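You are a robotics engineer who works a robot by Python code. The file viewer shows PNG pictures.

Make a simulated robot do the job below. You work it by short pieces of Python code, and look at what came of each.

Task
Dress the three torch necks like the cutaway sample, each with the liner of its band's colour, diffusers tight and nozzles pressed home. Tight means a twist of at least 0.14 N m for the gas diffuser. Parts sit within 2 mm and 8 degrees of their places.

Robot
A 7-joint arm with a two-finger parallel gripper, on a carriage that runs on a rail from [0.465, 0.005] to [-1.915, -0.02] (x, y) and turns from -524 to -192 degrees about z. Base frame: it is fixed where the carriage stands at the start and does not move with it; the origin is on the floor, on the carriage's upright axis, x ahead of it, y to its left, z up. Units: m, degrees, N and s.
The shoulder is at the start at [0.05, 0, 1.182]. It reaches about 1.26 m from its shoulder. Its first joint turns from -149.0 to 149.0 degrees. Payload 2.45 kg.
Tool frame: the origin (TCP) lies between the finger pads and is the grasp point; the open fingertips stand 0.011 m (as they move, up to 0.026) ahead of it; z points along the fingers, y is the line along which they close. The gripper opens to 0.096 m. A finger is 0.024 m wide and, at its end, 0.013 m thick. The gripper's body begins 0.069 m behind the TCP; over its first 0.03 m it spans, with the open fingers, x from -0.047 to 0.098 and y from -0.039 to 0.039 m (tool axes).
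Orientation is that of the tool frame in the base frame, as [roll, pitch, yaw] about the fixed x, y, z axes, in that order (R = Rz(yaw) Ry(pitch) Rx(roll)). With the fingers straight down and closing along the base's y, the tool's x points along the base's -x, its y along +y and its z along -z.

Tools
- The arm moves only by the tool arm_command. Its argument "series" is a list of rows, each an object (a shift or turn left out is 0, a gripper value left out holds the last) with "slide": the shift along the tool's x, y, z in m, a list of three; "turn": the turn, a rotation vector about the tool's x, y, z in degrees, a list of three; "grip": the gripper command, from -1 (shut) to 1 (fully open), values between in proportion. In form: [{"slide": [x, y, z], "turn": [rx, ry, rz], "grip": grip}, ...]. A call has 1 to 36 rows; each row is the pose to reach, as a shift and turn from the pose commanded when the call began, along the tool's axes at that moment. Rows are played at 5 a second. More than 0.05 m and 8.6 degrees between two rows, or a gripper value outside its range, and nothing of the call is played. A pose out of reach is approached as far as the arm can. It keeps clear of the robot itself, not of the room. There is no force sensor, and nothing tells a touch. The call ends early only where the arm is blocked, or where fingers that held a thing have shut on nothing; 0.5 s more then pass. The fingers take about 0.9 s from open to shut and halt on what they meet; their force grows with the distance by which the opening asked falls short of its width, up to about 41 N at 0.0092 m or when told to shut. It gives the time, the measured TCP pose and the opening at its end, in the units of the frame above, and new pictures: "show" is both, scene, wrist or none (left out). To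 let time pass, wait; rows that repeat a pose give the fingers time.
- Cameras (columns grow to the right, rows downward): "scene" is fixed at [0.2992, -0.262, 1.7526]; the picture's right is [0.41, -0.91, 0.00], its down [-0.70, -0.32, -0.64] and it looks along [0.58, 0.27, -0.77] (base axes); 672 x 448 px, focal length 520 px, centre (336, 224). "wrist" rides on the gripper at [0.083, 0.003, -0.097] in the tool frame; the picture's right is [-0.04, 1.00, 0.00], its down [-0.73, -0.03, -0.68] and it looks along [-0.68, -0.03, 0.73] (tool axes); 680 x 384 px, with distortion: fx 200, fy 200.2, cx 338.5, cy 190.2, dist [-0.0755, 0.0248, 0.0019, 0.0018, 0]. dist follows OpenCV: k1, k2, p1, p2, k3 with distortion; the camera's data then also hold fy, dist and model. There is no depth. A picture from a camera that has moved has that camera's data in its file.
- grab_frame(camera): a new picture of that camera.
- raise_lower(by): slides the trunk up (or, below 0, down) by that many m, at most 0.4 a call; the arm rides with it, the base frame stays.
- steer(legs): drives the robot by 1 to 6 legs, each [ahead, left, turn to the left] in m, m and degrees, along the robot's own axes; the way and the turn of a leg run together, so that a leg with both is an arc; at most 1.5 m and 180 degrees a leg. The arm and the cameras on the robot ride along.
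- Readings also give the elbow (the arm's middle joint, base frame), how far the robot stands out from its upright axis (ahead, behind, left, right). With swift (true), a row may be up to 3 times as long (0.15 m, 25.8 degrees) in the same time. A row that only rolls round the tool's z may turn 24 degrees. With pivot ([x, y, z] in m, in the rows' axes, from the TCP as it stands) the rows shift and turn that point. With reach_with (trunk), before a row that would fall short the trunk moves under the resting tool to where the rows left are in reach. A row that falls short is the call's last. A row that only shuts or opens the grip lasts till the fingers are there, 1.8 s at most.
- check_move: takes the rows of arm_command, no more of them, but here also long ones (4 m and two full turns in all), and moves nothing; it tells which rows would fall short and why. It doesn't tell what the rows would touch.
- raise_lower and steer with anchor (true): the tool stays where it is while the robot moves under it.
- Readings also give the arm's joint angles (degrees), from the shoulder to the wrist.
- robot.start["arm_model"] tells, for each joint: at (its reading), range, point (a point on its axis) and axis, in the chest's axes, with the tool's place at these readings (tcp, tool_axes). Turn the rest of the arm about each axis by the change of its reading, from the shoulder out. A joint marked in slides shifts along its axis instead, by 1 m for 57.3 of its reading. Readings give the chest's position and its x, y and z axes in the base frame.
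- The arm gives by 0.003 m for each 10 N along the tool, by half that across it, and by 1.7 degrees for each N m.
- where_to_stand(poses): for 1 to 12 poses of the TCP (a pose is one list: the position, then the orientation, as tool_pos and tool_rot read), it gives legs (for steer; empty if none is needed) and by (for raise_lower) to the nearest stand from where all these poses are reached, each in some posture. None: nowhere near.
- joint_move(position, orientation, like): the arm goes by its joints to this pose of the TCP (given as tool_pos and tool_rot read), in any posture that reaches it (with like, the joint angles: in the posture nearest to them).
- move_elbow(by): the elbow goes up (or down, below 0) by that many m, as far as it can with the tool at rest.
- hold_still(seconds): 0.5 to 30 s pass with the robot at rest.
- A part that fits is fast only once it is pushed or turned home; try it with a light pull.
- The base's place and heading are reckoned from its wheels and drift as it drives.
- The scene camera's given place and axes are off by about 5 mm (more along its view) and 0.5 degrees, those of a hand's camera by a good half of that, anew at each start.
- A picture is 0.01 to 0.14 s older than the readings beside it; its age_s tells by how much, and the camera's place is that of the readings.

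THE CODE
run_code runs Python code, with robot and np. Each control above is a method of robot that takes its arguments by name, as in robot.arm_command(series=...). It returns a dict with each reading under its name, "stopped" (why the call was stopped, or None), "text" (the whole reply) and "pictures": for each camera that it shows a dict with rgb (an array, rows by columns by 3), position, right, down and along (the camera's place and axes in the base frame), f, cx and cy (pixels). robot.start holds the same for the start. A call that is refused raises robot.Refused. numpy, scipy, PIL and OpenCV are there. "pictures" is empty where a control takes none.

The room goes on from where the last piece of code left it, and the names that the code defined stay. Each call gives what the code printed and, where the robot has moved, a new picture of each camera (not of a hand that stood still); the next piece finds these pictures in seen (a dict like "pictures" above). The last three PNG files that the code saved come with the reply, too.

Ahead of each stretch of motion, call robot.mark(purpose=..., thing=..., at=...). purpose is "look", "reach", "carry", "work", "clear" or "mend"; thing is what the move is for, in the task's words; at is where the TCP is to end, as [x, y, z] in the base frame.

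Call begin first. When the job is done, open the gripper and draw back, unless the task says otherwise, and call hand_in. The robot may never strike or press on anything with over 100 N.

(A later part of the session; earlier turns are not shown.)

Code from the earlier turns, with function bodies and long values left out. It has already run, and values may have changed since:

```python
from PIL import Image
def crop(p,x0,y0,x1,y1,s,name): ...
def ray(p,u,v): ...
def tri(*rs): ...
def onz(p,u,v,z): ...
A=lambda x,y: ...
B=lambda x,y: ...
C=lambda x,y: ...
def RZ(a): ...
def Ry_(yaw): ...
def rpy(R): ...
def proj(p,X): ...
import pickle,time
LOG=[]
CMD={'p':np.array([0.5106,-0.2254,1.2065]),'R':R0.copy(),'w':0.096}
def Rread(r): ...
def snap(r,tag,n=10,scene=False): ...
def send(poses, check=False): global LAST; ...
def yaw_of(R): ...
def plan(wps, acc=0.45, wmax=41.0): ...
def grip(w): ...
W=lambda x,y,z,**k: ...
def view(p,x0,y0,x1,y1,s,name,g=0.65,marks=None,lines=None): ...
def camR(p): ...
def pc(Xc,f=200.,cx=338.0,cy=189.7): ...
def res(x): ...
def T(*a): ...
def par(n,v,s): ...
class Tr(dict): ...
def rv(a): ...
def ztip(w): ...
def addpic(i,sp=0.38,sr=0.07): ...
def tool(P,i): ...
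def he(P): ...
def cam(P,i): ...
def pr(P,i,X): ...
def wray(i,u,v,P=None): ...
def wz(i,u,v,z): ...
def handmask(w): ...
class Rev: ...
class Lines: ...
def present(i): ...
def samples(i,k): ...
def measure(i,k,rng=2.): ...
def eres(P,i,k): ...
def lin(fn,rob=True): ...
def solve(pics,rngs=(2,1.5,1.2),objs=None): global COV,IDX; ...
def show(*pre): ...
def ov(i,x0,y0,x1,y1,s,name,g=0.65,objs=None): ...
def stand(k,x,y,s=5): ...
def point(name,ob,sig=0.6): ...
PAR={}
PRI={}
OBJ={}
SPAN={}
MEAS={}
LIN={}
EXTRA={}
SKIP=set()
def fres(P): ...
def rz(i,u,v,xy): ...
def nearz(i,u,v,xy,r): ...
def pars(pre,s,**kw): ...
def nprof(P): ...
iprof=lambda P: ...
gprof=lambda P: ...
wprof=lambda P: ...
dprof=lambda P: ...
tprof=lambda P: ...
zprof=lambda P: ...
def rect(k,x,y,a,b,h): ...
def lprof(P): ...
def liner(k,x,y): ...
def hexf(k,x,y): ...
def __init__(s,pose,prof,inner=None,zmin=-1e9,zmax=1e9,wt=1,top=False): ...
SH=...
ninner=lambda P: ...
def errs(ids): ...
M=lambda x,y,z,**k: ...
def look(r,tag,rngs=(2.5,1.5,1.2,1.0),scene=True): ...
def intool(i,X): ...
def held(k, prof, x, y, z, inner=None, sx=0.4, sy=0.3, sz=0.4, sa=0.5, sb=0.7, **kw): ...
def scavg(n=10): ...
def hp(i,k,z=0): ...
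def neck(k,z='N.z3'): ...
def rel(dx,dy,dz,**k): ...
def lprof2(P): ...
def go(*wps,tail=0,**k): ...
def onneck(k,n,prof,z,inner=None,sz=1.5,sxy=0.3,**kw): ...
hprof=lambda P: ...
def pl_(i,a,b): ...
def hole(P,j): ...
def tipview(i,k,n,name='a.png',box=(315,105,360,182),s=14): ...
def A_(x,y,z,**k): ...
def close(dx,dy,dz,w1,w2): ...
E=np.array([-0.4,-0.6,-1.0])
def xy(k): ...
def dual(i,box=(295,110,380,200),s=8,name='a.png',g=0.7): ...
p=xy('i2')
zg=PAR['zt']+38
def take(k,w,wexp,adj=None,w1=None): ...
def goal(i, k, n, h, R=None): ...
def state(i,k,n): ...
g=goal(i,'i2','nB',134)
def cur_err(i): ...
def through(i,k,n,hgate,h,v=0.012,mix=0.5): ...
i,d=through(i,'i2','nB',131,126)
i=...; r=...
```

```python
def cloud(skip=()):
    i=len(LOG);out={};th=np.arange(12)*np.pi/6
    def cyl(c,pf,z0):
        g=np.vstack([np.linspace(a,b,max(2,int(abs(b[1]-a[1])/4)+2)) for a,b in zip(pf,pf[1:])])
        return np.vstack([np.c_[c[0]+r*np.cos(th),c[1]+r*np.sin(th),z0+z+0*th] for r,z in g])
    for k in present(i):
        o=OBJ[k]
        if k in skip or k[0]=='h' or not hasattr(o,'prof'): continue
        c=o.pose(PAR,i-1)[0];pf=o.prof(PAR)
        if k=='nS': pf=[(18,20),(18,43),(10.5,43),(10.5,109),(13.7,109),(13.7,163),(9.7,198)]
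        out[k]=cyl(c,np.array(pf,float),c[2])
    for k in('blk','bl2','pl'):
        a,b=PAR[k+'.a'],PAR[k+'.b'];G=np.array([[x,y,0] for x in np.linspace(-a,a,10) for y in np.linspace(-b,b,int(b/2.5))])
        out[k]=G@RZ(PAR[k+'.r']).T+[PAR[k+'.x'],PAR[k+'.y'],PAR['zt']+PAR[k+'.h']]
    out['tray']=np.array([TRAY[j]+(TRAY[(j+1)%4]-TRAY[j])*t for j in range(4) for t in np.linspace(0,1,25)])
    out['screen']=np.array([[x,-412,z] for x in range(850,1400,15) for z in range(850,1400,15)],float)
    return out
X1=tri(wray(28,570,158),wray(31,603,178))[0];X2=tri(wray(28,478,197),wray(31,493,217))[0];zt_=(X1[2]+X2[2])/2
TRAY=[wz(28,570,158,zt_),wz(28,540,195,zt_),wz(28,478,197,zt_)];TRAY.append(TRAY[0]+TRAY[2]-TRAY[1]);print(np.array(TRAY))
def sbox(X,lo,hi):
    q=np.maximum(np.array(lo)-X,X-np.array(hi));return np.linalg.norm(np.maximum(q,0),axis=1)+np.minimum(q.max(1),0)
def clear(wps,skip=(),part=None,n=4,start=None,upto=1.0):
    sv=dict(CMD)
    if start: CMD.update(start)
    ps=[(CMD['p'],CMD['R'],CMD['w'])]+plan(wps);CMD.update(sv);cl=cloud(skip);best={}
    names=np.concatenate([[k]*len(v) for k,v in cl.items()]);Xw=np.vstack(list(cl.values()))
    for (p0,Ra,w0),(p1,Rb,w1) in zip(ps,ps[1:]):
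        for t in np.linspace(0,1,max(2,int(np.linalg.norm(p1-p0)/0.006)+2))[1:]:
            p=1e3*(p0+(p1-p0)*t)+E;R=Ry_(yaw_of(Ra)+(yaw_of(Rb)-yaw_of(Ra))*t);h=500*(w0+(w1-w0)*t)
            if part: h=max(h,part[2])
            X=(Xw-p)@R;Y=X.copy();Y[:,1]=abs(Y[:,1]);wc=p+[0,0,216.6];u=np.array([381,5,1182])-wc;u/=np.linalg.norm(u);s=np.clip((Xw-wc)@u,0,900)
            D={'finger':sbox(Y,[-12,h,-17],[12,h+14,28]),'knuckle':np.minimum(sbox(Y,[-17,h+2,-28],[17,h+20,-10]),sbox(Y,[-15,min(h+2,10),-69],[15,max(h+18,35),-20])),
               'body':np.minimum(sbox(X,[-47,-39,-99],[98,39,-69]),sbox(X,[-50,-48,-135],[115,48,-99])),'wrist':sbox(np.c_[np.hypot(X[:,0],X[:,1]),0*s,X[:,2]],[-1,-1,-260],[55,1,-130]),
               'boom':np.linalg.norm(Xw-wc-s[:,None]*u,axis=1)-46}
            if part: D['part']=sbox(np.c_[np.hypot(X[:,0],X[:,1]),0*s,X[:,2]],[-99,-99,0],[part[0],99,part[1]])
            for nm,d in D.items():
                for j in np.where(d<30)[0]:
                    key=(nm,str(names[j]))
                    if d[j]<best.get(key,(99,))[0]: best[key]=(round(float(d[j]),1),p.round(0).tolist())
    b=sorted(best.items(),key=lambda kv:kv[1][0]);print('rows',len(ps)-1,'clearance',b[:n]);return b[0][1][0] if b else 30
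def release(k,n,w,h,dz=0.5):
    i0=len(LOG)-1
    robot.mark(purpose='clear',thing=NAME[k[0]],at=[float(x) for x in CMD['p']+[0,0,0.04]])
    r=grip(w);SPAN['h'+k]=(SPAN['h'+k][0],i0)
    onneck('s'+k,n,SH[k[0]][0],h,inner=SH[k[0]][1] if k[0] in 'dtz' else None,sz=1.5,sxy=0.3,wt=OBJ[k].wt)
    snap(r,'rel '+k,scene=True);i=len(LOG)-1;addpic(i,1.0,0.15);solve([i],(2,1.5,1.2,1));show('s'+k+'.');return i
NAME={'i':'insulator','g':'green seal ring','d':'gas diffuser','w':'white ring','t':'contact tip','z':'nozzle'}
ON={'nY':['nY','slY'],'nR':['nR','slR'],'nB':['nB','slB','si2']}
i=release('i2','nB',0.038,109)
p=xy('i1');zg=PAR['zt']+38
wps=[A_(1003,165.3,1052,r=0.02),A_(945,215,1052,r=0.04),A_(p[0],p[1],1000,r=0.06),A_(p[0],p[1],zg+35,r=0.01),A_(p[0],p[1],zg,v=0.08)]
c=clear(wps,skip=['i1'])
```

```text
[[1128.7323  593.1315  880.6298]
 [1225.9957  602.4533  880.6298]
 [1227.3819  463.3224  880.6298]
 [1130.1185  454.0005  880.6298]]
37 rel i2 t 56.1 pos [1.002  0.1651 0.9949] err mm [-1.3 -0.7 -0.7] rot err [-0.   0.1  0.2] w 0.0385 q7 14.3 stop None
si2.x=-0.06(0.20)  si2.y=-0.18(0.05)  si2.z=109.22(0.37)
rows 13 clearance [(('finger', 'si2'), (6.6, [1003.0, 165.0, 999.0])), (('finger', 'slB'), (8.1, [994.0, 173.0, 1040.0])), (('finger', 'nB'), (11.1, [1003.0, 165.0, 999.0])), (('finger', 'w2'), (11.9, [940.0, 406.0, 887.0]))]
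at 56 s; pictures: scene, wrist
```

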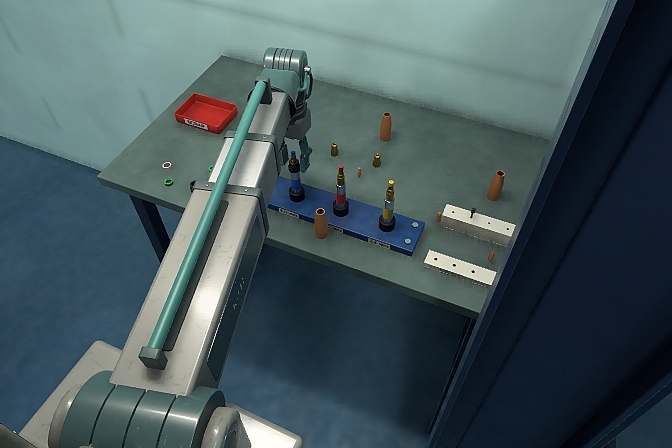

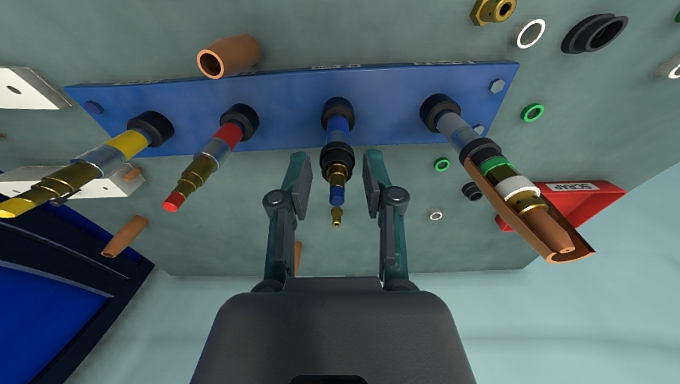

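```python
def reach(k,wps,minc=5):
    c=clear(wps,skip=[k]);assert c>=minc,c
    robot.mark(purpose='reach',thing=NAME[k[0]],at=[float(x) for x in wps[-1]['p']+E/1e3])
    r=go(*wps,tail=1);i=look(r,'at '+k);X=intool(i,hp(i,k));print('   part in tool',X.round(2));return i,X
def carry(k,n,wps,hseat,part,minc=5):
    i=len(LOG)-1;c=clear(wps,skip=[k]+ON[n],part=part);assert c>=minc,c
    robot.mark(purpose='carry',thing=NAME[k[0]],at=[float(x) for x in goal(i,k,n,hseat)/1e3])
    r=go(*wps,tail=1);i=look(r,k+' gate');show('h'+k+'.');return i,state(i,k,n)
def down_to(g,zsafe,zslow=None,**k):
    # last part of a carry: round the corner above the neck, then straight down
    return [A_(g[0],g[1],zsafe+20,r=0.018,**k),A_(g[0],g[1],max(zsafe-6,g[2]+4),v=0.07,r=0.002),A_(*g,v=0.04)]
i,X=reach('i1',wps)
assert np.hypot(X[0],X[1])<2.5 and abs(X[2]-38)<1.5
i=take('i1',0.015,21.5)
g=goal(i,'i1','nR',134)
i,d=carry('i1','nR',[rel(0,0,110,r=0.06),A_(950,235,1066,r=0.05)]+down_to(g,1048),109,(13.5,38,11))
dual(i)
```

```text
rows 13 clearance [(('finger', 'si2'), (6.6, [1003.0, 165.0, 999.0])), (('finger', 'slB'), (8.1, [994.0, 173.0, 1040.0])), (('finger', 'nB'), (11.1, [1003.0, 165.0, 999.0])), (('finger', 'w2'), (11.9, [940.0, 406.0, 887.0]))]
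38 at i1 t 59.2 pos [0.9403 0.4051 0.8902] err mm [-0.2 -1.4  2.3] rot err [-0.   0.1  0.2] w 0.0385 q7 35.4 stop None
38 at i1 [940.53 405.16 888.08] err [ 0.   -1.35  0.18] [-0.    0.14  0.25] adj [ 0.46 -0.08 -1.18  0.02 -0.01  0.03]
   part in tool [ 0.39  0.71 39.15]
39 grip i1 t 60.3 pos [0.9404 0.405  0.89  ] err mm [-0.1 -1.5  2.1] rot err [-0.   0.1  0.2] w 0.0219 q7 35.4 stop None
39 grip i1 [940.65 405.11 887.9 ] err [ 0.13 -1.39 -0.01] [-0.01  0.13  0.25] adj [ 0.54 -0.08 -1.22  0.02 -0.02  0.03]
hi1.x=0.32(0.22)  hi1.y=0.01(0.15)  hi1.z=39.16(0.19)  hi1.a=0.02(0.38)  hi1.b=0.11(0.31)
before [ 0.5137  0.7289 38.9631] width 0.0219
rows 16 clearance [(('finger', 'w2'), (20.3, [940.0, 406.0, 891.0])), (('part', 'slB'), (24.6, [974.0, 157.0, 1067.0])), (('part', 'nS'), (26.4, [948.0, 271.0, 1050.0])), (('finger', 'nS'), (26.9, [952.0, 244.0, 1059.0]))]
40 i1 gate t 64.0 pos [1.0043 0.0544 1.0228] err mm [-0.6 -1.5 -0.7] rot err [-0.   0.1  0.2] w 0.0219 q7 4.5 stop None
40 i1 gate [1004.7    54.67 1023.03] err [-0.23 -1.21 -0.49] [-0.04  0.16  0.26] adj [ 0.22  0.36 -0.09 -0.03  0.09  0.04]
hi1.x=0.29(0.21)  hi1.y=-0.01(0.12)  hi1.z=39.19(0.19)  hi1.a=0.19(0.31)  hi1.b=0.09(0.27)
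   base off axis [ 0.24 -0.64] height 134.4
at 64 s; pictures: scene, wrist, a.png
```

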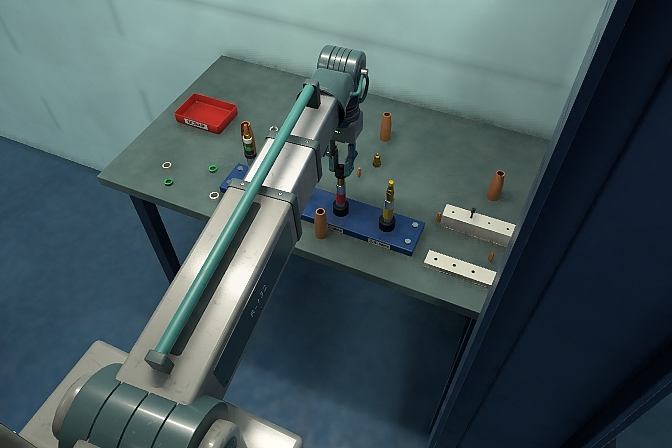

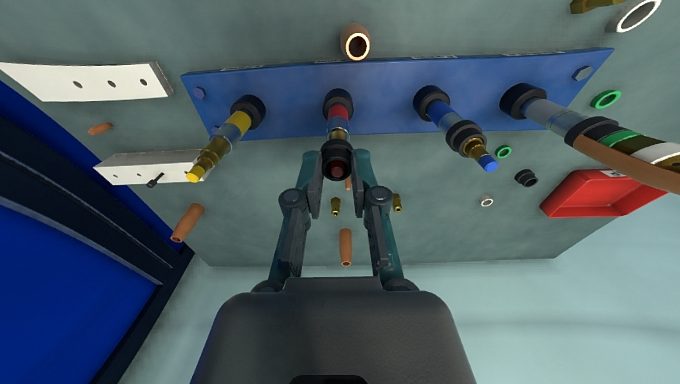

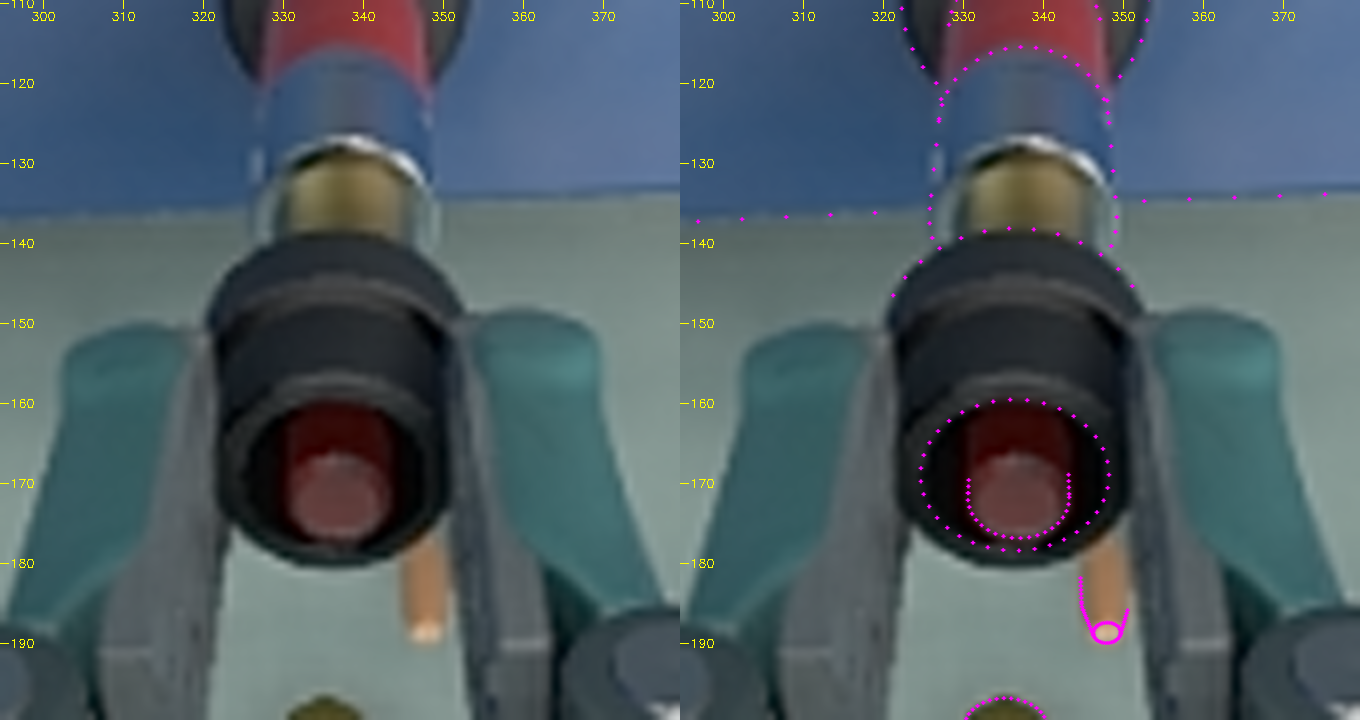

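```python
def seat(i,k,n,hgate,hseat,hchk=None,push=1.3,tol=1.2):
    if hchk is not None:
        i,d=through(i,k,n,hgate,hchk);assert d[2]<hgate-2.5,'blocked at gate'
        r=go(A_(*goal(i,k,n,hseat-push),v=0.045));i=look(r,k+' seat');d=state(i,k,n)
    else: i,d=through(i,k,n,hgate,hseat-push)
    show('h'+k+'.');assert d[2]<hseat+tol,'not seated'
    return i
i=seat(i,'i1','nR',131,109,126)
i=release('i1','nR',0.038,109);ON['nR'].append('si1');dual(i,name='b.png')
p=xy('i3');zg=PAR['zt']+38
i,X=reach('i3',[rel(0,0,56,r=0.018),A_(1070,150,1052,r=0.05),A_(p[0],p[1],1010,r=0.06),A_(p[0],p[1],zg+35,r=0.01),A_(p[0],p[1],zg,v=0.08)])
assert np.hypot(X[0],X[1])<3 and abs(X[2]-38)<2
i=take('i3',0.015,21.5)
g=goal(i,'i3','nY',134)
i,d=carry('i3','nY',[rel(0,0,110,r=0.06),A_(1080,170,1068,r=0.06)]+down_to(g,1048),109,(13.5,38,11))
dual(i)
```

```text
41 i1 in t 65.2 pos [1.0051 0.0566 1.0159] err mm [0.3 0.4 0.3] rot err [-0.   0.1  0.2] w 0.0219 q7 4.6 stop None
41 i1 in [1004.57   55.58 1015.02] err [-0.2  -0.63 -0.61] [-0.05  0.19  0.26] adj [-0.67 -0.48 -0.27  0.01  0.07 -0.02]
   base off axis [0.08 0.25] height 126.37
42 i1 seat t 66.2 pos [1.0044 0.0558 0.9988] err mm [-0.5 -0.1  1.4] rot err [-0.   0.1  0.2] w 0.0219 q7 4.5 stop None
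42 i1 seat [1004.63   55.56  997.98] err [-0.26 -0.38  0.63] [-0.04  0.16  0.27] adj [-0.05 -0.04 -0.35 -0.03  0.03 -0.  ]
   base off axis [0.2  0.23] height 109.3
hi1.x=0.27(0.21)  hi1.y=-0.02(0.10)  hi1.z=39.19(0.19)  hi1.a=0.26(0.27)  hi1.b=0.05(0.24)
43 rel i1 t 67.0 pos [1.0052 0.0559 0.9974] err mm [ 0.3 -0.   0. ] rot err [-0.   0.1  0.2] w 0.0379 q7 4.5 stop None
si1.x=0.10(0.20)  si1.y=0.21(0.05)  si1.z=109.61(0.37)
rows 15 clearance [(('finger', 'slR'), (6.1, [1012.0, 66.0, 1041.0])), (('finger', 'si1'), (7.2, [1004.0, 55.0, 1001.0])), (('finger', 'nR'), (11.1, [1004.0, 55.0, 1001.0])), (('knuckle', 'slR'), (13.3, [1004.0, 55.0, 1001.0]))]
44 at i3 t 70.7 pos [1.143  0.38   0.8892] err mm [ 0.5 -1.7  0.7] rot err [-0.   0.1  0.2] w 0.0379 q7 26.1 stop None
44 at i3 [1142.54  380.34  889.35] err [ 0.08 -1.31  0.85] [0.03 0.23 0.27] adj [-0.05 -0.01  0.77  0.06  0.11  0.01]
   part in tool [ 0.35  0.6  39.88]
45 grip i3 t 71.4 pos [1.1431 0.38   0.8892] err mm [ 0.6 -1.7  0.7] rot err [-0.   0.1  0.2] w 0.022 q7 26.1 stop None
45 grip i3 [1142.75  379.94  888.79] err [ 0.29 -1.71  0.29] [-0.01  0.15  0.27] adj [ 0.06 -0.41  0.21  0.03  0.03  0.01]
hi3.x=0.68(0.22)  hi3.y=0.01(0.13)  hi3.z=39.42(0.19)  hi3.a=-0.00(0.31)  hi3.b=-0.22(0.29)
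before [ 0.6274  1.047  39.3147] width 0.022
rows 18 clearance [(('part', 'slR'), (28.2, [1038.0, 44.0, 1068.0]))]
46 i3 gate t 75.6 pos [ 1.005  -0.0558  1.023 ] err mm [-1.3 -1.8 -1.1] rot err [0.  0.  0.2] w 0.022 q7 -5.6 stop None
46 i3 gate [1005.46  -54.86 1023.03] err [-0.85 -0.83 -1.03] [-0.06  0.12  0.26] adj [ 0.05 -0.4  -0.33 -0.05  0.04  0.05]
hi3.x=0.67(0.21)  hi3.y=0.01(0.11)  hi3.z=39.42(0.19)  hi3.a=0.03(0.26)  hi3.b=-0.24(0.26)
   base off axis [-0.42 -0.27] height 133.96
at 76 s; pictures: scene, wrist, b.png, a.png
```

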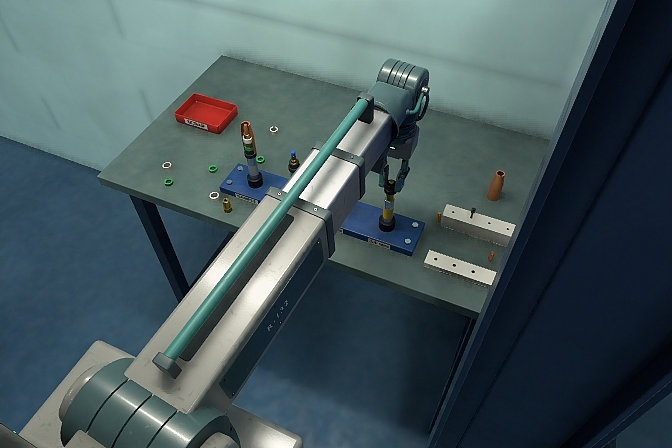

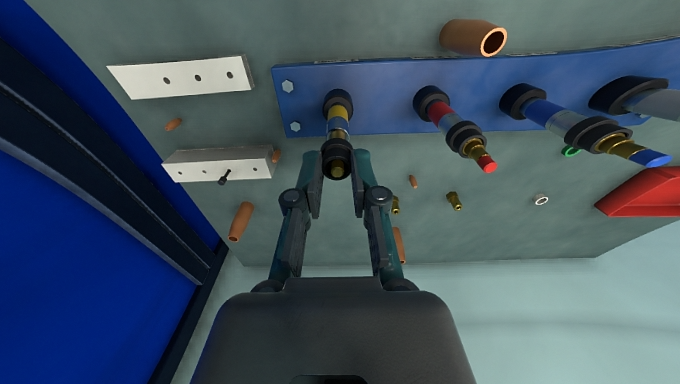

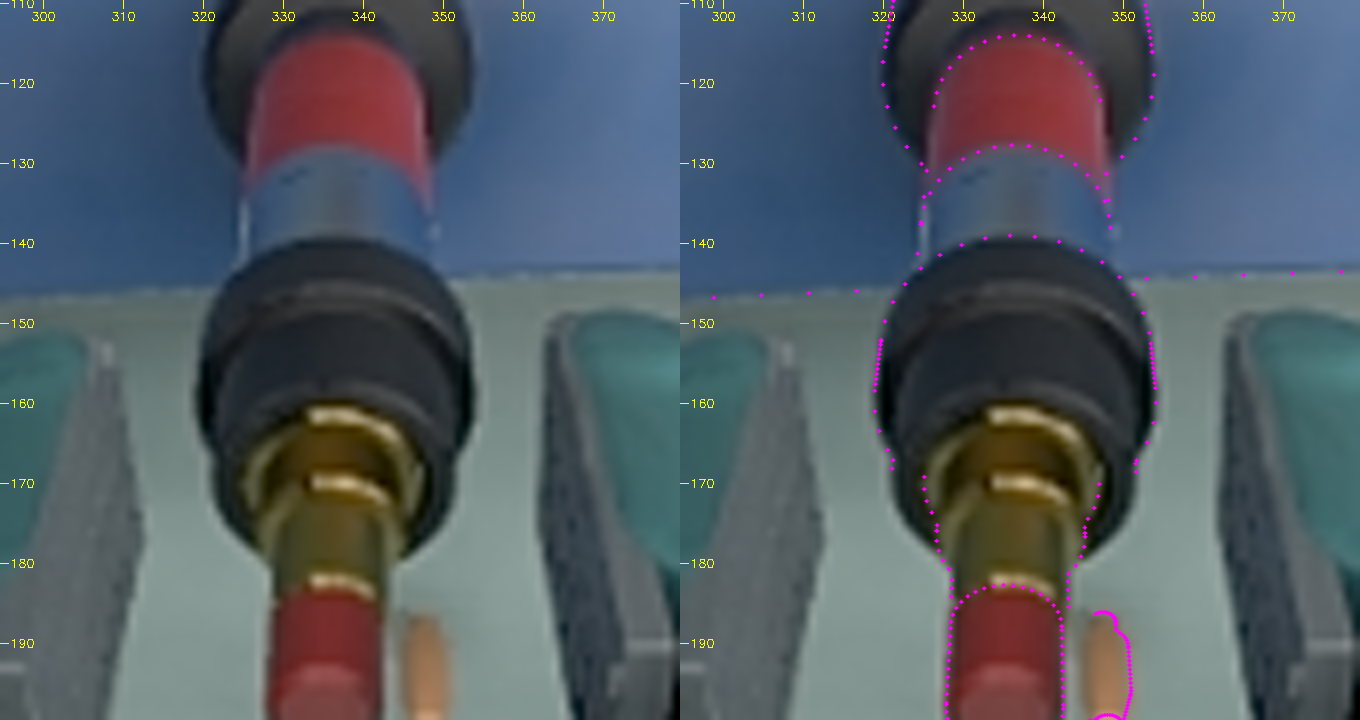

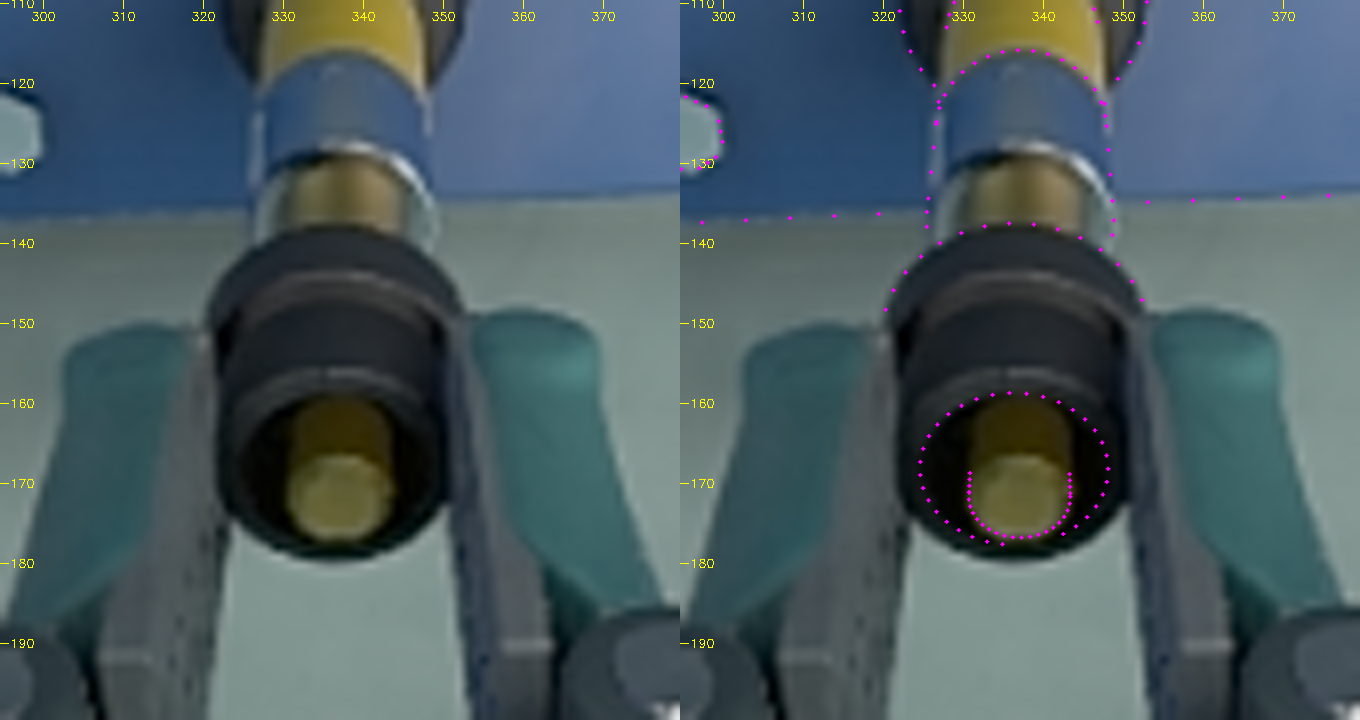

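```python
i=seat(i,'i3','nY',131,109,126)
i=release('i3','nY',0.036,109);ON['nY'].append('si3');dual(i)
def fitE():
    global EC
    ids=[j for j,p in enumerate(LOG) if j>=5 and j!=7 and (p['tag'].startswith(('at ','over','nY fine','nR fine','nY retry')) or p['tag'].endswith('gate'))]
    F=np.array([np.r_[1,(LOG[j]['cp']*1e3-[1005,55,1020])/200] for j in ids]);Y=np.array([cur_err(j) for j in ids])
    EC=np.linalg.solve(F.T@F+np.diag([0,.3,.3,.3]),F.T@Y);print(EC,(Y-F@EC).std(0));return ids,Y-F@EC
ids,rs=fitE()
for j,r_ in zip(ids,rs): print(j,LOG[j]['tag'],cur_err(j).round(2),r_.round(2))
def Eat(p): return np.r_[1,(np.array(p)-[1005,55,1020])/200]@EC
def A_(x,y,z,**k): return M(*(np.array([x,y,z])-Eat([x,y,z])),**k)
show('hx','hy','hz','zt','G.','g')
```

```text
47 i3 in t 76.7 pos [ 1.0054 -0.0549  1.0151] err mm [-1.1 -1.  -1. ] rot err [-0.   0.1  0.2] w 0.022 q7 -5.6 stop None
47 i3 in [1005.61  -55.01 1014.86] err [-0.9  -1.14 -1.22] [-0.05  0.16  0.26] adj [ 0.3  -0.23 -0.15 -0.02  0.07 -0.02]
   base off axis [-0.26 -0.44] height 125.75
48 i3 seat t 77.6 pos [ 1.0073 -0.0556  0.9996] err mm [ 1.  -1.6  1.8] rot err [0.1 0.1 0.2] w 0.022 q7 -5.7 stop None
48 i3 seat [1005.97  -55.26  998.77] err [-0.31 -1.29  0.97] [0.07 0.14 0.29] adj [-0.28  1.06 -0.37 -0.02  0.03  0.07]
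   base off axis [ 0.12 -0.57] height 109.64
hi3.x=0.66(0.20)  hi3.y=0.00(0.10)  hi3.z=39.44(0.19)  hi3.a=0.02(0.24)  hi3.b=-0.25(0.24)
49 rel i3 t 78.4 pos [ 1.0081 -0.0562  0.9978] err mm [ 1.8 -2.2 -0. ] rot err [ 0.1  0.2 -0.3] w 0.0359 q7 -5.2 stop None
si3.x=-0.19(0.19)  si3.y=-0.56(0.05)  si3.z=109.87(0.37)
[[-0.4308 -0.9642 -0.7955]
 [ 0.1719  0.1135  0.9454]
 [ 0.379  -0.0591  0.3394]
 [ 0.3614  0.1754 -0.7468]] [0.6056 0.4814 0.4386]
5 at linY [-1.08  0.37 -0.34] [-0.12  1.29  0.14]
8 nY fine [-1.75 -1.28 -0.81] [-1.24 -0.4   0.38]
9 nY fine2 [-0.52 -0.4  -1.37] [-0.    0.48 -0.17]
11 nY fine3 [-0.42 -0.8  -2.44] [ 0.1   0.08 -1.23]
14 nY retry [-0.52 -1.09 -0.79] [ 0.01 -0.21  0.41]
19 at linR [-0.18 -0.85 -0.1 ] [1.01 0.04 0.59]
21 over nR [ 1.24 -1.32 -1.2 ] [ 1.55 -0.41 -0.17]
22 nR fine [-0.27 -0.92 -1.21] [ 0.05 -0.01 -0.18]
26 at linB [-1.93 -1.94 -0.95] [-0.82 -1.04 -0.34]
28 over nB [-0.34 -0.52 -0.75] [-0.23  0.42  0.11]
32 at i2 [-0.64 -1.22 -1.02] [-0.1  -0.07 -0.53]
34 i2 gate [-0.46 -0.74 -0.17] [-0.24  0.26  0.45]
38 at i1 [-0.03 -1.3   0.23] [ 0.03 -0.07  0.24]
40 i1 gate [-0.21 -1.19 -0.44] [ 0.21 -0.23  0.37]
44 at i3 [ 0.08 -1.27  0.88] [ 0.01 -0.17 -0.02]
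46 i3 gate [-0.84 -0.86 -1.02] [-0.21  0.07 -0.03]
hx=87.25(0.22)
hy=4.97(0.09)
hz=-97.72(0.25)
zt=849.71(0.25)
G.r=10.05(0.02)  G.ri=6.83(0.02)  G.h=6.89(0.04)
g2.x=1012.96(0.26)  g2.y=405.41(0.17)  g3.x=1089.54(0.25)  g3.y=314.94(0.15)  g1.x=930.89(0.28)  g1.y=478.60(0.20)
at 78 s; pictures: scene, wrist, a.png
```

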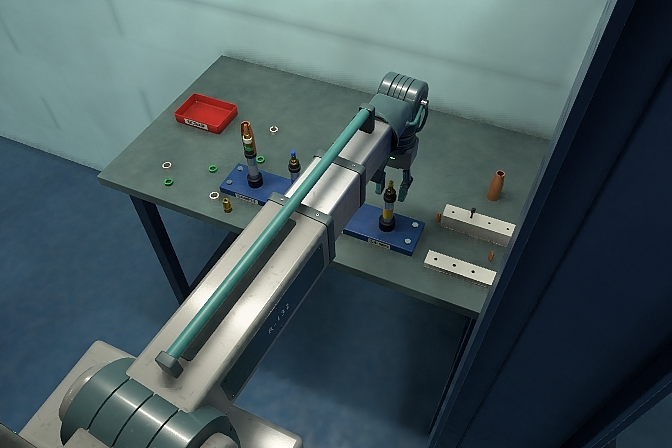

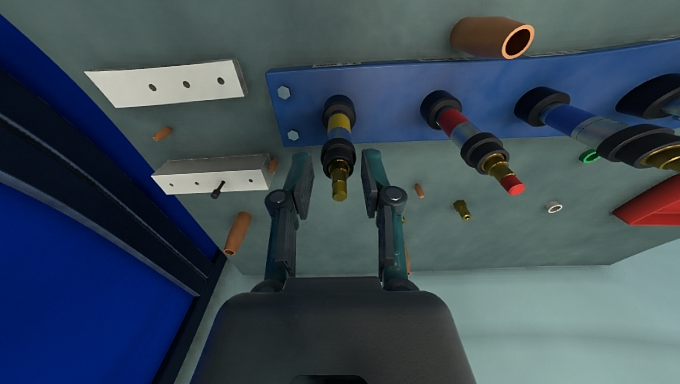

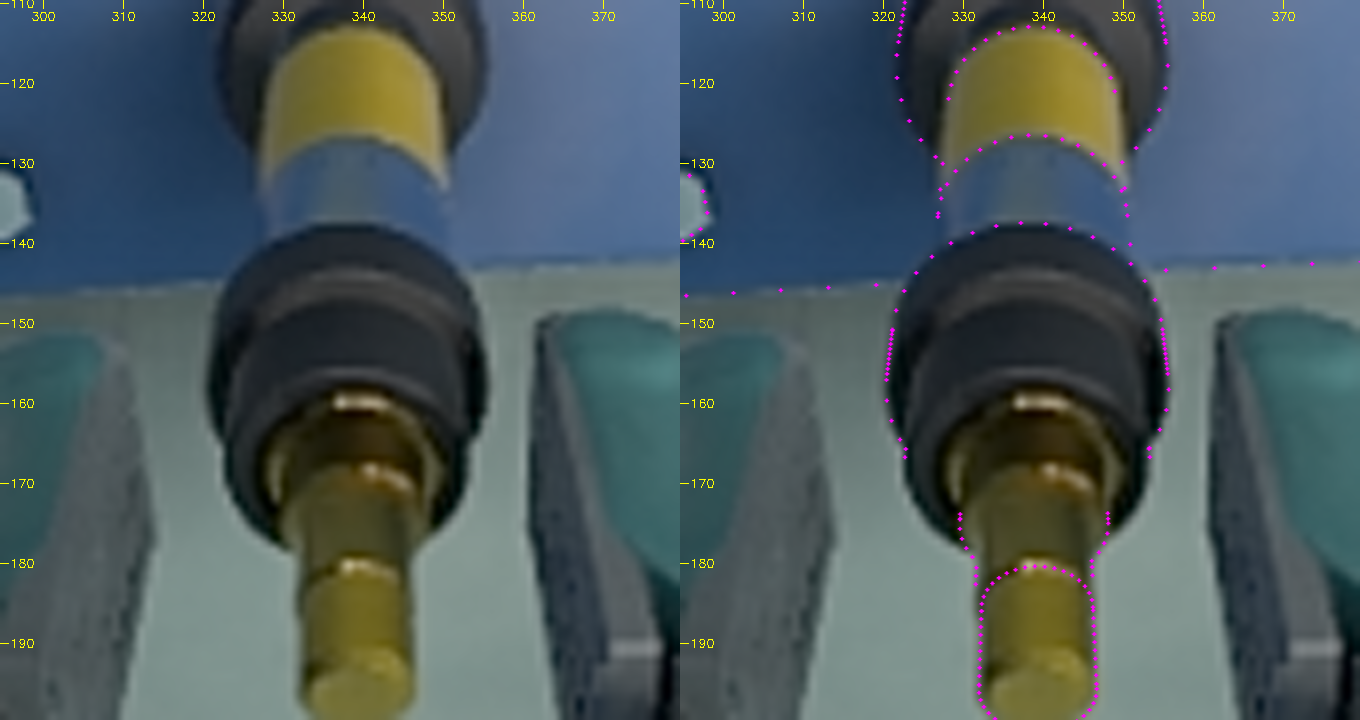

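```python
def drop(k):
    for key in [q for q in LIN if isinstance(q,tuple) and q[1]==k]: LIN.pop(key);MEAS.pop(key,None)
    EXTRA.pop(k,None);LIN.pop(k,None)
    for q in PAR:
        if q.startswith(k+'.'): PRI[q]=(PAR[q],1e-3)
    for j in range(len(LOG)): SKIP.add((j,k))
for k in [k for k in OBJ if k[0]=='h']: drop(k)
solve([],(0,0));show('hx','hy','hz','zt')
t0=time.time();solve([2,3,4,5,7,16,19,21,24,26,28,31,32,37,38,43,44,49],(1.2,));print(time.time()-t0);show('hx','hy','hz','ha','hb','hc','f','zt','N.','si','sl','n')
print(intool(16,neck('nY')),intool(24,neck('nR')),intool(30,neck('nB')));fitE()
def take(k,w,wexp,adj=None,w1=None):
    i0=len(LOG)-1
    r=grip(w) if adj is None else close(*adj,w1,w)
    SPAN[k]=(0,i0);snap(r,'grip '+k,scene=True);i=len(LOG)-1
    addpic(i,*((2,0.3) if adj is None else (0.38,0.07)))
    if adj is None:
        for j in range(6): par(f'p{i}_{j}',PAR[f'p{i0}_{j}'],0.5 if j<3 else 0.1)
    solve([i],(2,1.2));X=intool(i,hp(i,k))
    held('h'+k,SH[k[0]][0],X[0],0,X[2],inner=SH[k[0]][1],sx=3,sy=0.5,sz=5,sa=0.5,sb=0.7,wt=OBJ[k].wt);SPAN['h'+k]=(i,1e9)
    EXTRA['h'+k]=lambda P:np.array([(OBJ['h'+k].pose(P,i)[0][2]-P['zt'])/0.08])
    solve([i],(2,1.2,1));errs([i]);show('h'+k+'.');print('before',X,'width',r['gripper_width'])
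    assert abs(r['gripper_width']*1e3-wexp)<2.5
    return i
_rel=release
def release(k,n,w,h):
    drop('h'+k);i=_rel(k,n,w,h);ON[n].append('s'+k);return i
def through(i,k,n,hgate,h,v=0.012,mix=0.5):
    E0=Eat(goal(i,k,n,h));e=mix*cur_err(i)+(1-mix)*E0;e[2]=E0[2]
    a=goal(i,k,n,hgate+1.5)-e;b=goal(i,k,n,h)-e
    a[2]=min(a[2],CMD['p'][2]*1e3-0.3)
    r=go(M(*a,v=0.008,r=0.0005),M(*b,v=v));j=look(r,k+' in');return j,state(j,k,n)
```

```text
hx=86.13(0.39)
hy=4.89(0.10)
hz=-95.99(0.61)
zt=847.95(0.62)
8.557969093322754
hx=86.13(0.39)
hy=4.89(0.10)
hz=-95.99(0.61)
ha=-0.09(0.01)
hb=-0.07(0.02)
hc=-0.04(0.02)
f=200.06(0.03)  fg.hw=11.94(0.13)  fg.L=42.86(0.34)  fg.z1=10.85(0.31)  fg.z2=25.93(0.31)  fg.e1=0.02(0.19)  fg.e2=1.19(0.22)  fg.e3=1.34(0.23)
zt=847.95(0.62)
N.rc=17.76(0.01)  N.rb=10.54(0.01)  N.r1=7.81(0.01)  N.r2=6.37(0.02)  N.r3=4.81(0.01)  N.ri=2.58(0.02)  N.zp=19.77(0.04)  N.zc=42.85(0.05)  N.b0=54.43(0.05)  N.b1=84.62(0.05)  N.zs=108.08(0.08)  N.z1=130.99(0.08)  N.z2=138.38(0.08)  N.z3=148.95(0.07)
si2.x=-0.55(0.04)  si2.y=-0.14(0.04)  si2.z=110.16(0.08)  si1.x=-0.30(0.05)  si1.y=0.25(0.05)  si1.z=110.33(0.10)  si3.x=-0.20(0.19)  si3.y=-0.56(0.05)  si3.z=109.90(0.37)
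slY.x=-0.07(0.03)  slY.y=0.23(0.03)  slY.z=158.59(0.07)  slR.x=0.29(0.03)  slR.y=-0.31(0.02)  slR.z=158.79(0.07)  slB.x=-0.06(0.04)  slB.y=-0.12(0.03)  slB.z=158.77(0.08)
nY.x=1006.22(0.39)  nY.y=-54.73(0.12)  nR.x=1005.05(0.39)  nR.y=55.21(0.11)  nB.x=1003.91(0.40)  nB.y=165.13(0.12)  nS.x=1002.79(0.40)  nS.y=275.08(0.14)
[-0.609  -0.7315 28.2583] [ 0.8277  0.3384 28.0364] [-0.2955 -0.0345 28.2959]
[[-0.4331 -0.9616 -0.7939]
 [ 0.1904  0.1143  0.9363]
 [ 0.3805 -0.0436  0.3384]
 [ 0.3615  0.1689 -0.7279]] [0.603  0.482  0.4395]
at 78 s; pictures: none, as the robot has not moved
```

```python
p=xy('g2');zg=PAR['zt']+29.4
i,X=reach('g2',[rel(0,0,60,r=0.016),A_(1062,120,1056,r=0.06),A_(1062,320,1030,r=0.05),A_(p[0],p[1],985,r=0.05),A_(p[0],p[1],zg+22,r=0.008),A_(p[0],p[1],zg,v=0.06)])
dual(i)
```

```text
rows 18 clearance [(('finger', 'si3'), (6.3, [1006.0, -55.0, 1001.0])), (('finger', 'slY'), (8.6, [1008.0, -49.0, 1039.0])), (('finger', 'nY'), (10.0, [1006.0, -55.0, 1001.0])), (('knuckle', 'slY'), (15.3, [1006.0, -55.0, 1001.0]))]
50 at g2 t 82.6 pos [1.0148 0.4059 0.8759] err mm [ 0.7 -0.6 -1.1] rot err [ 0.1  0.2 -0.3] w 0.0359 q7 32.7 stop None
50 at g2 [1014.16  406.35  876.2 ] err [ 0.06 -0.19 -0.79] [ 0.11  0.17 -0.23] adj [ 0.07 -0.09  0.48  0.01 -0.04  0.04]
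   part in tool [ 0.   -0.96 28.28]
at 83 s; pictures: scene, wrist, a.png
```

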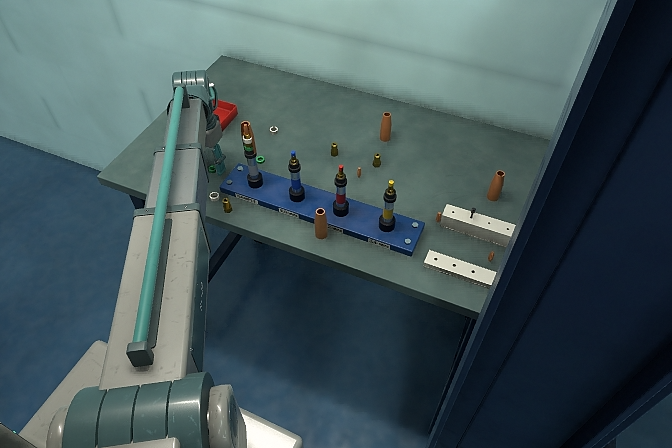

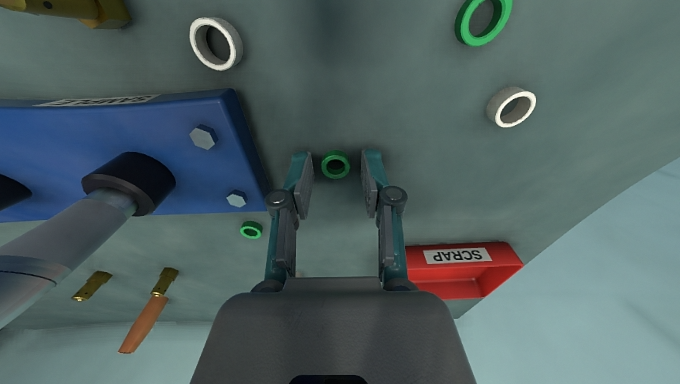

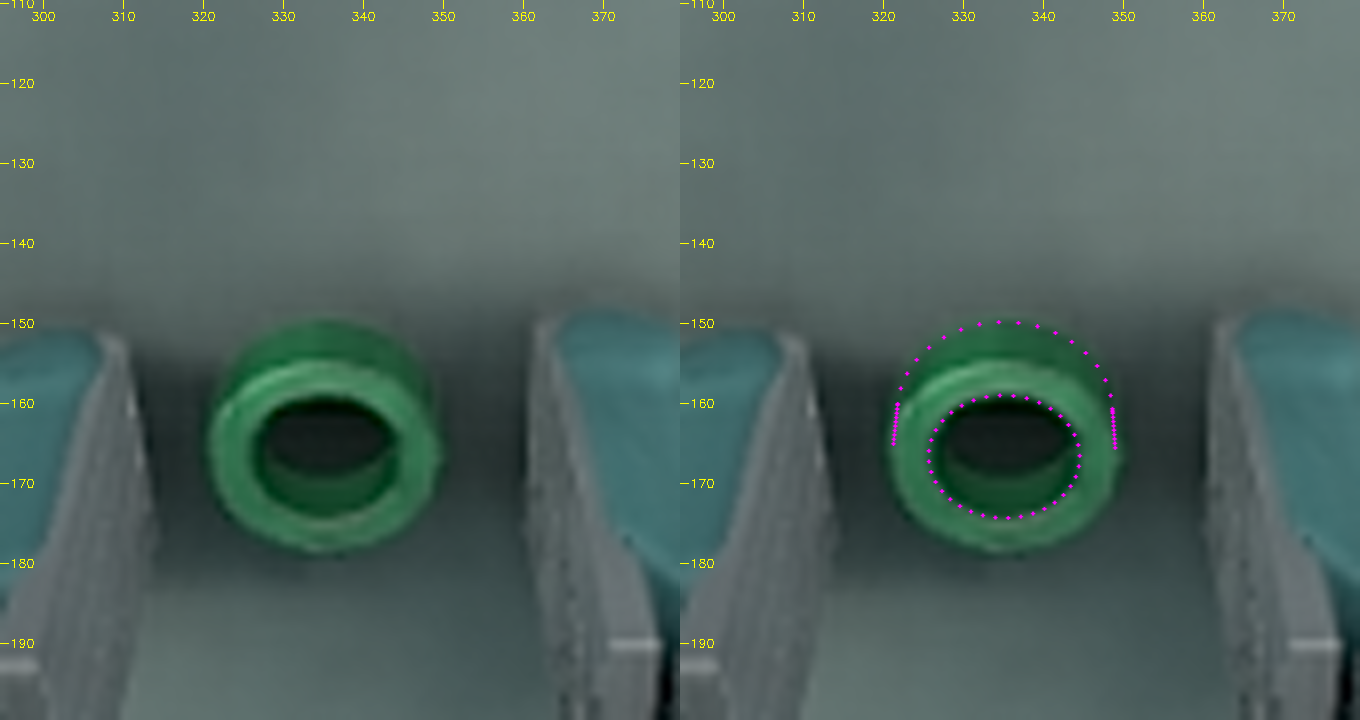

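```python
i=take('g2',0.0145,20,adj=(0,-0.4,0.6),w1=0.028)
g=goal(i,'g2','nB',142)
i,d=carry('g2','nB',[rel(0,0,100,r=0.05),A_(1062,320,1020,r=0.04),A_(1060,235,1058,r=0.04)]+down_to(g,1040),131.5,(10,29.5,10))
dual(i)
```

```text
51 grip g2 t 83.8 pos [1.0131 0.4054 0.8763] err mm [-1.  -0.7 -1.3] rot err [ 0.1  0.2 -0.3] w 0.0203 q7 32.7 stop None
51 grip g2 [1013.26  405.93  876.15] err [-0.85 -0.21 -1.43] [ 0.1   0.17 -0.23] adj [-0.04 -0.3  -0.21 -0.01  0.02 -0.  ]
hg2.x=-0.21(0.40)  hg2.y=-0.15(0.14)  hg2.z=28.24(0.61)  hg2.a=0.06(0.48)  hg2.b=0.09(0.59)
before [-0.9103 -0.5201 28.2378] width 0.0203
rows 14 clearance [(('knuckle', 'nS'), (27.0, [1055.0, 321.0, 1018.0])), (('finger', 'nS'), (27.7, [1055.0, 247.0, 1049.0]))]
52 g2 gate t 87.2 pos [1.0023 0.1646 1.0197] err mm [-1.7 -1.6  0.9] rot err [ 0.1  0.1 -0.3] w 0.0203 q7 14.7 stop None
52 g2 gate [1003.33  164.64 1018.85] err [-0.69 -1.61  0.09] [ 0.1   0.14 -0.22] adj [ 0.12  0.13 -0.82  0.04  0.07 -0.01]
hg2.x=-0.03(0.40)  hg2.y=-0.14(0.13)  hg2.z=28.23(0.61)  hg2.a=0.14(0.47)  hg2.b=0.35(0.55)
   base off axis [-0.64 -0.61] height 142.69
at 87 s; pictures: scene, wrist, a.png
```

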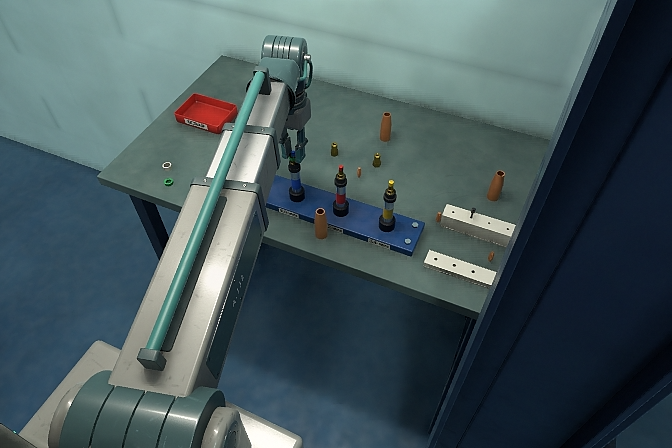

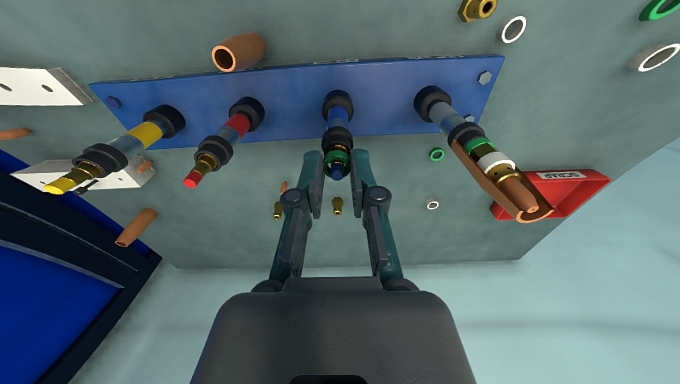

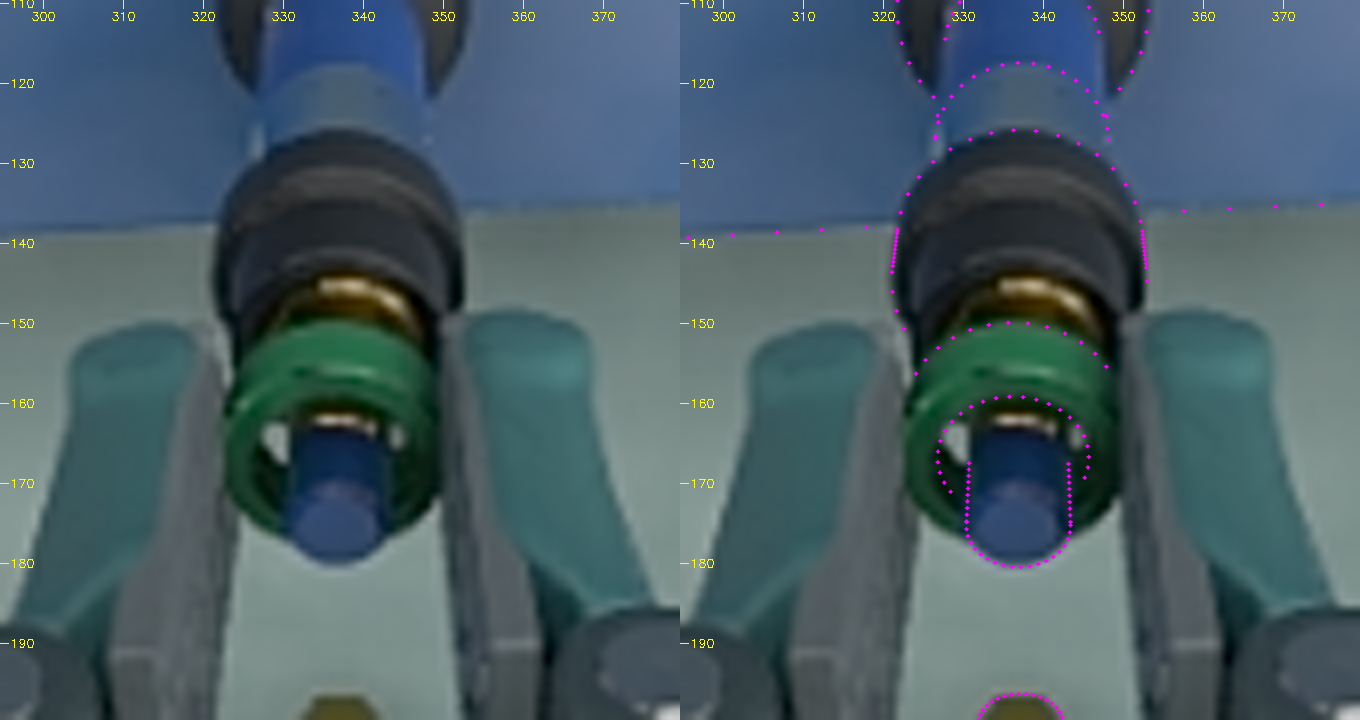

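```python
try: i=seat(i,'g2','nB',139,131.5,134.5)
finally: dual(len(LOG)-1)
```

```text
53 g2 in t 88.3 pos [1.0044 0.1665 1.0116] err mm [-0.  -0.   0.4] rot err [-0.2  0.2 -0.3] w 0.0203 q7 14.9 stop None
53 g2 in [1003.98  165.7  1010.82] err [-0.46 -0.85 -0.41] [-0.06  0.18 -0.24] adj [-0.13 -0.41 -0.41  0.05 -0.02  0.05]
   base off axis [-0.16  0.37] height 134.68
54 g2 seat t 88.7 pos [1.0043 0.1663 1.0086] err mm [-0.1 -0.   1.7] rot err [ 0.1  0.2 -0.3] w 0.0203 q7 14.8 stop None
54 g2 seat [1003.94  165.63 1007.9 ] err [-0.44 -0.69  1.  ] [ 0.08  0.16 -0.23] adj [ 0.21 -0.52 -0.1   0.   -0.    0.01]
   base off axis [-0.16  0.36] height 131.77
hg2.x=0.08(0.40)  hg2.y=-0.14(0.12)  hg2.z=28.23(0.61)  hg2.a=0.20(0.45)  hg2.b=0.35(0.51)
at 89 s; pictures: scene, wrist, a.png
```

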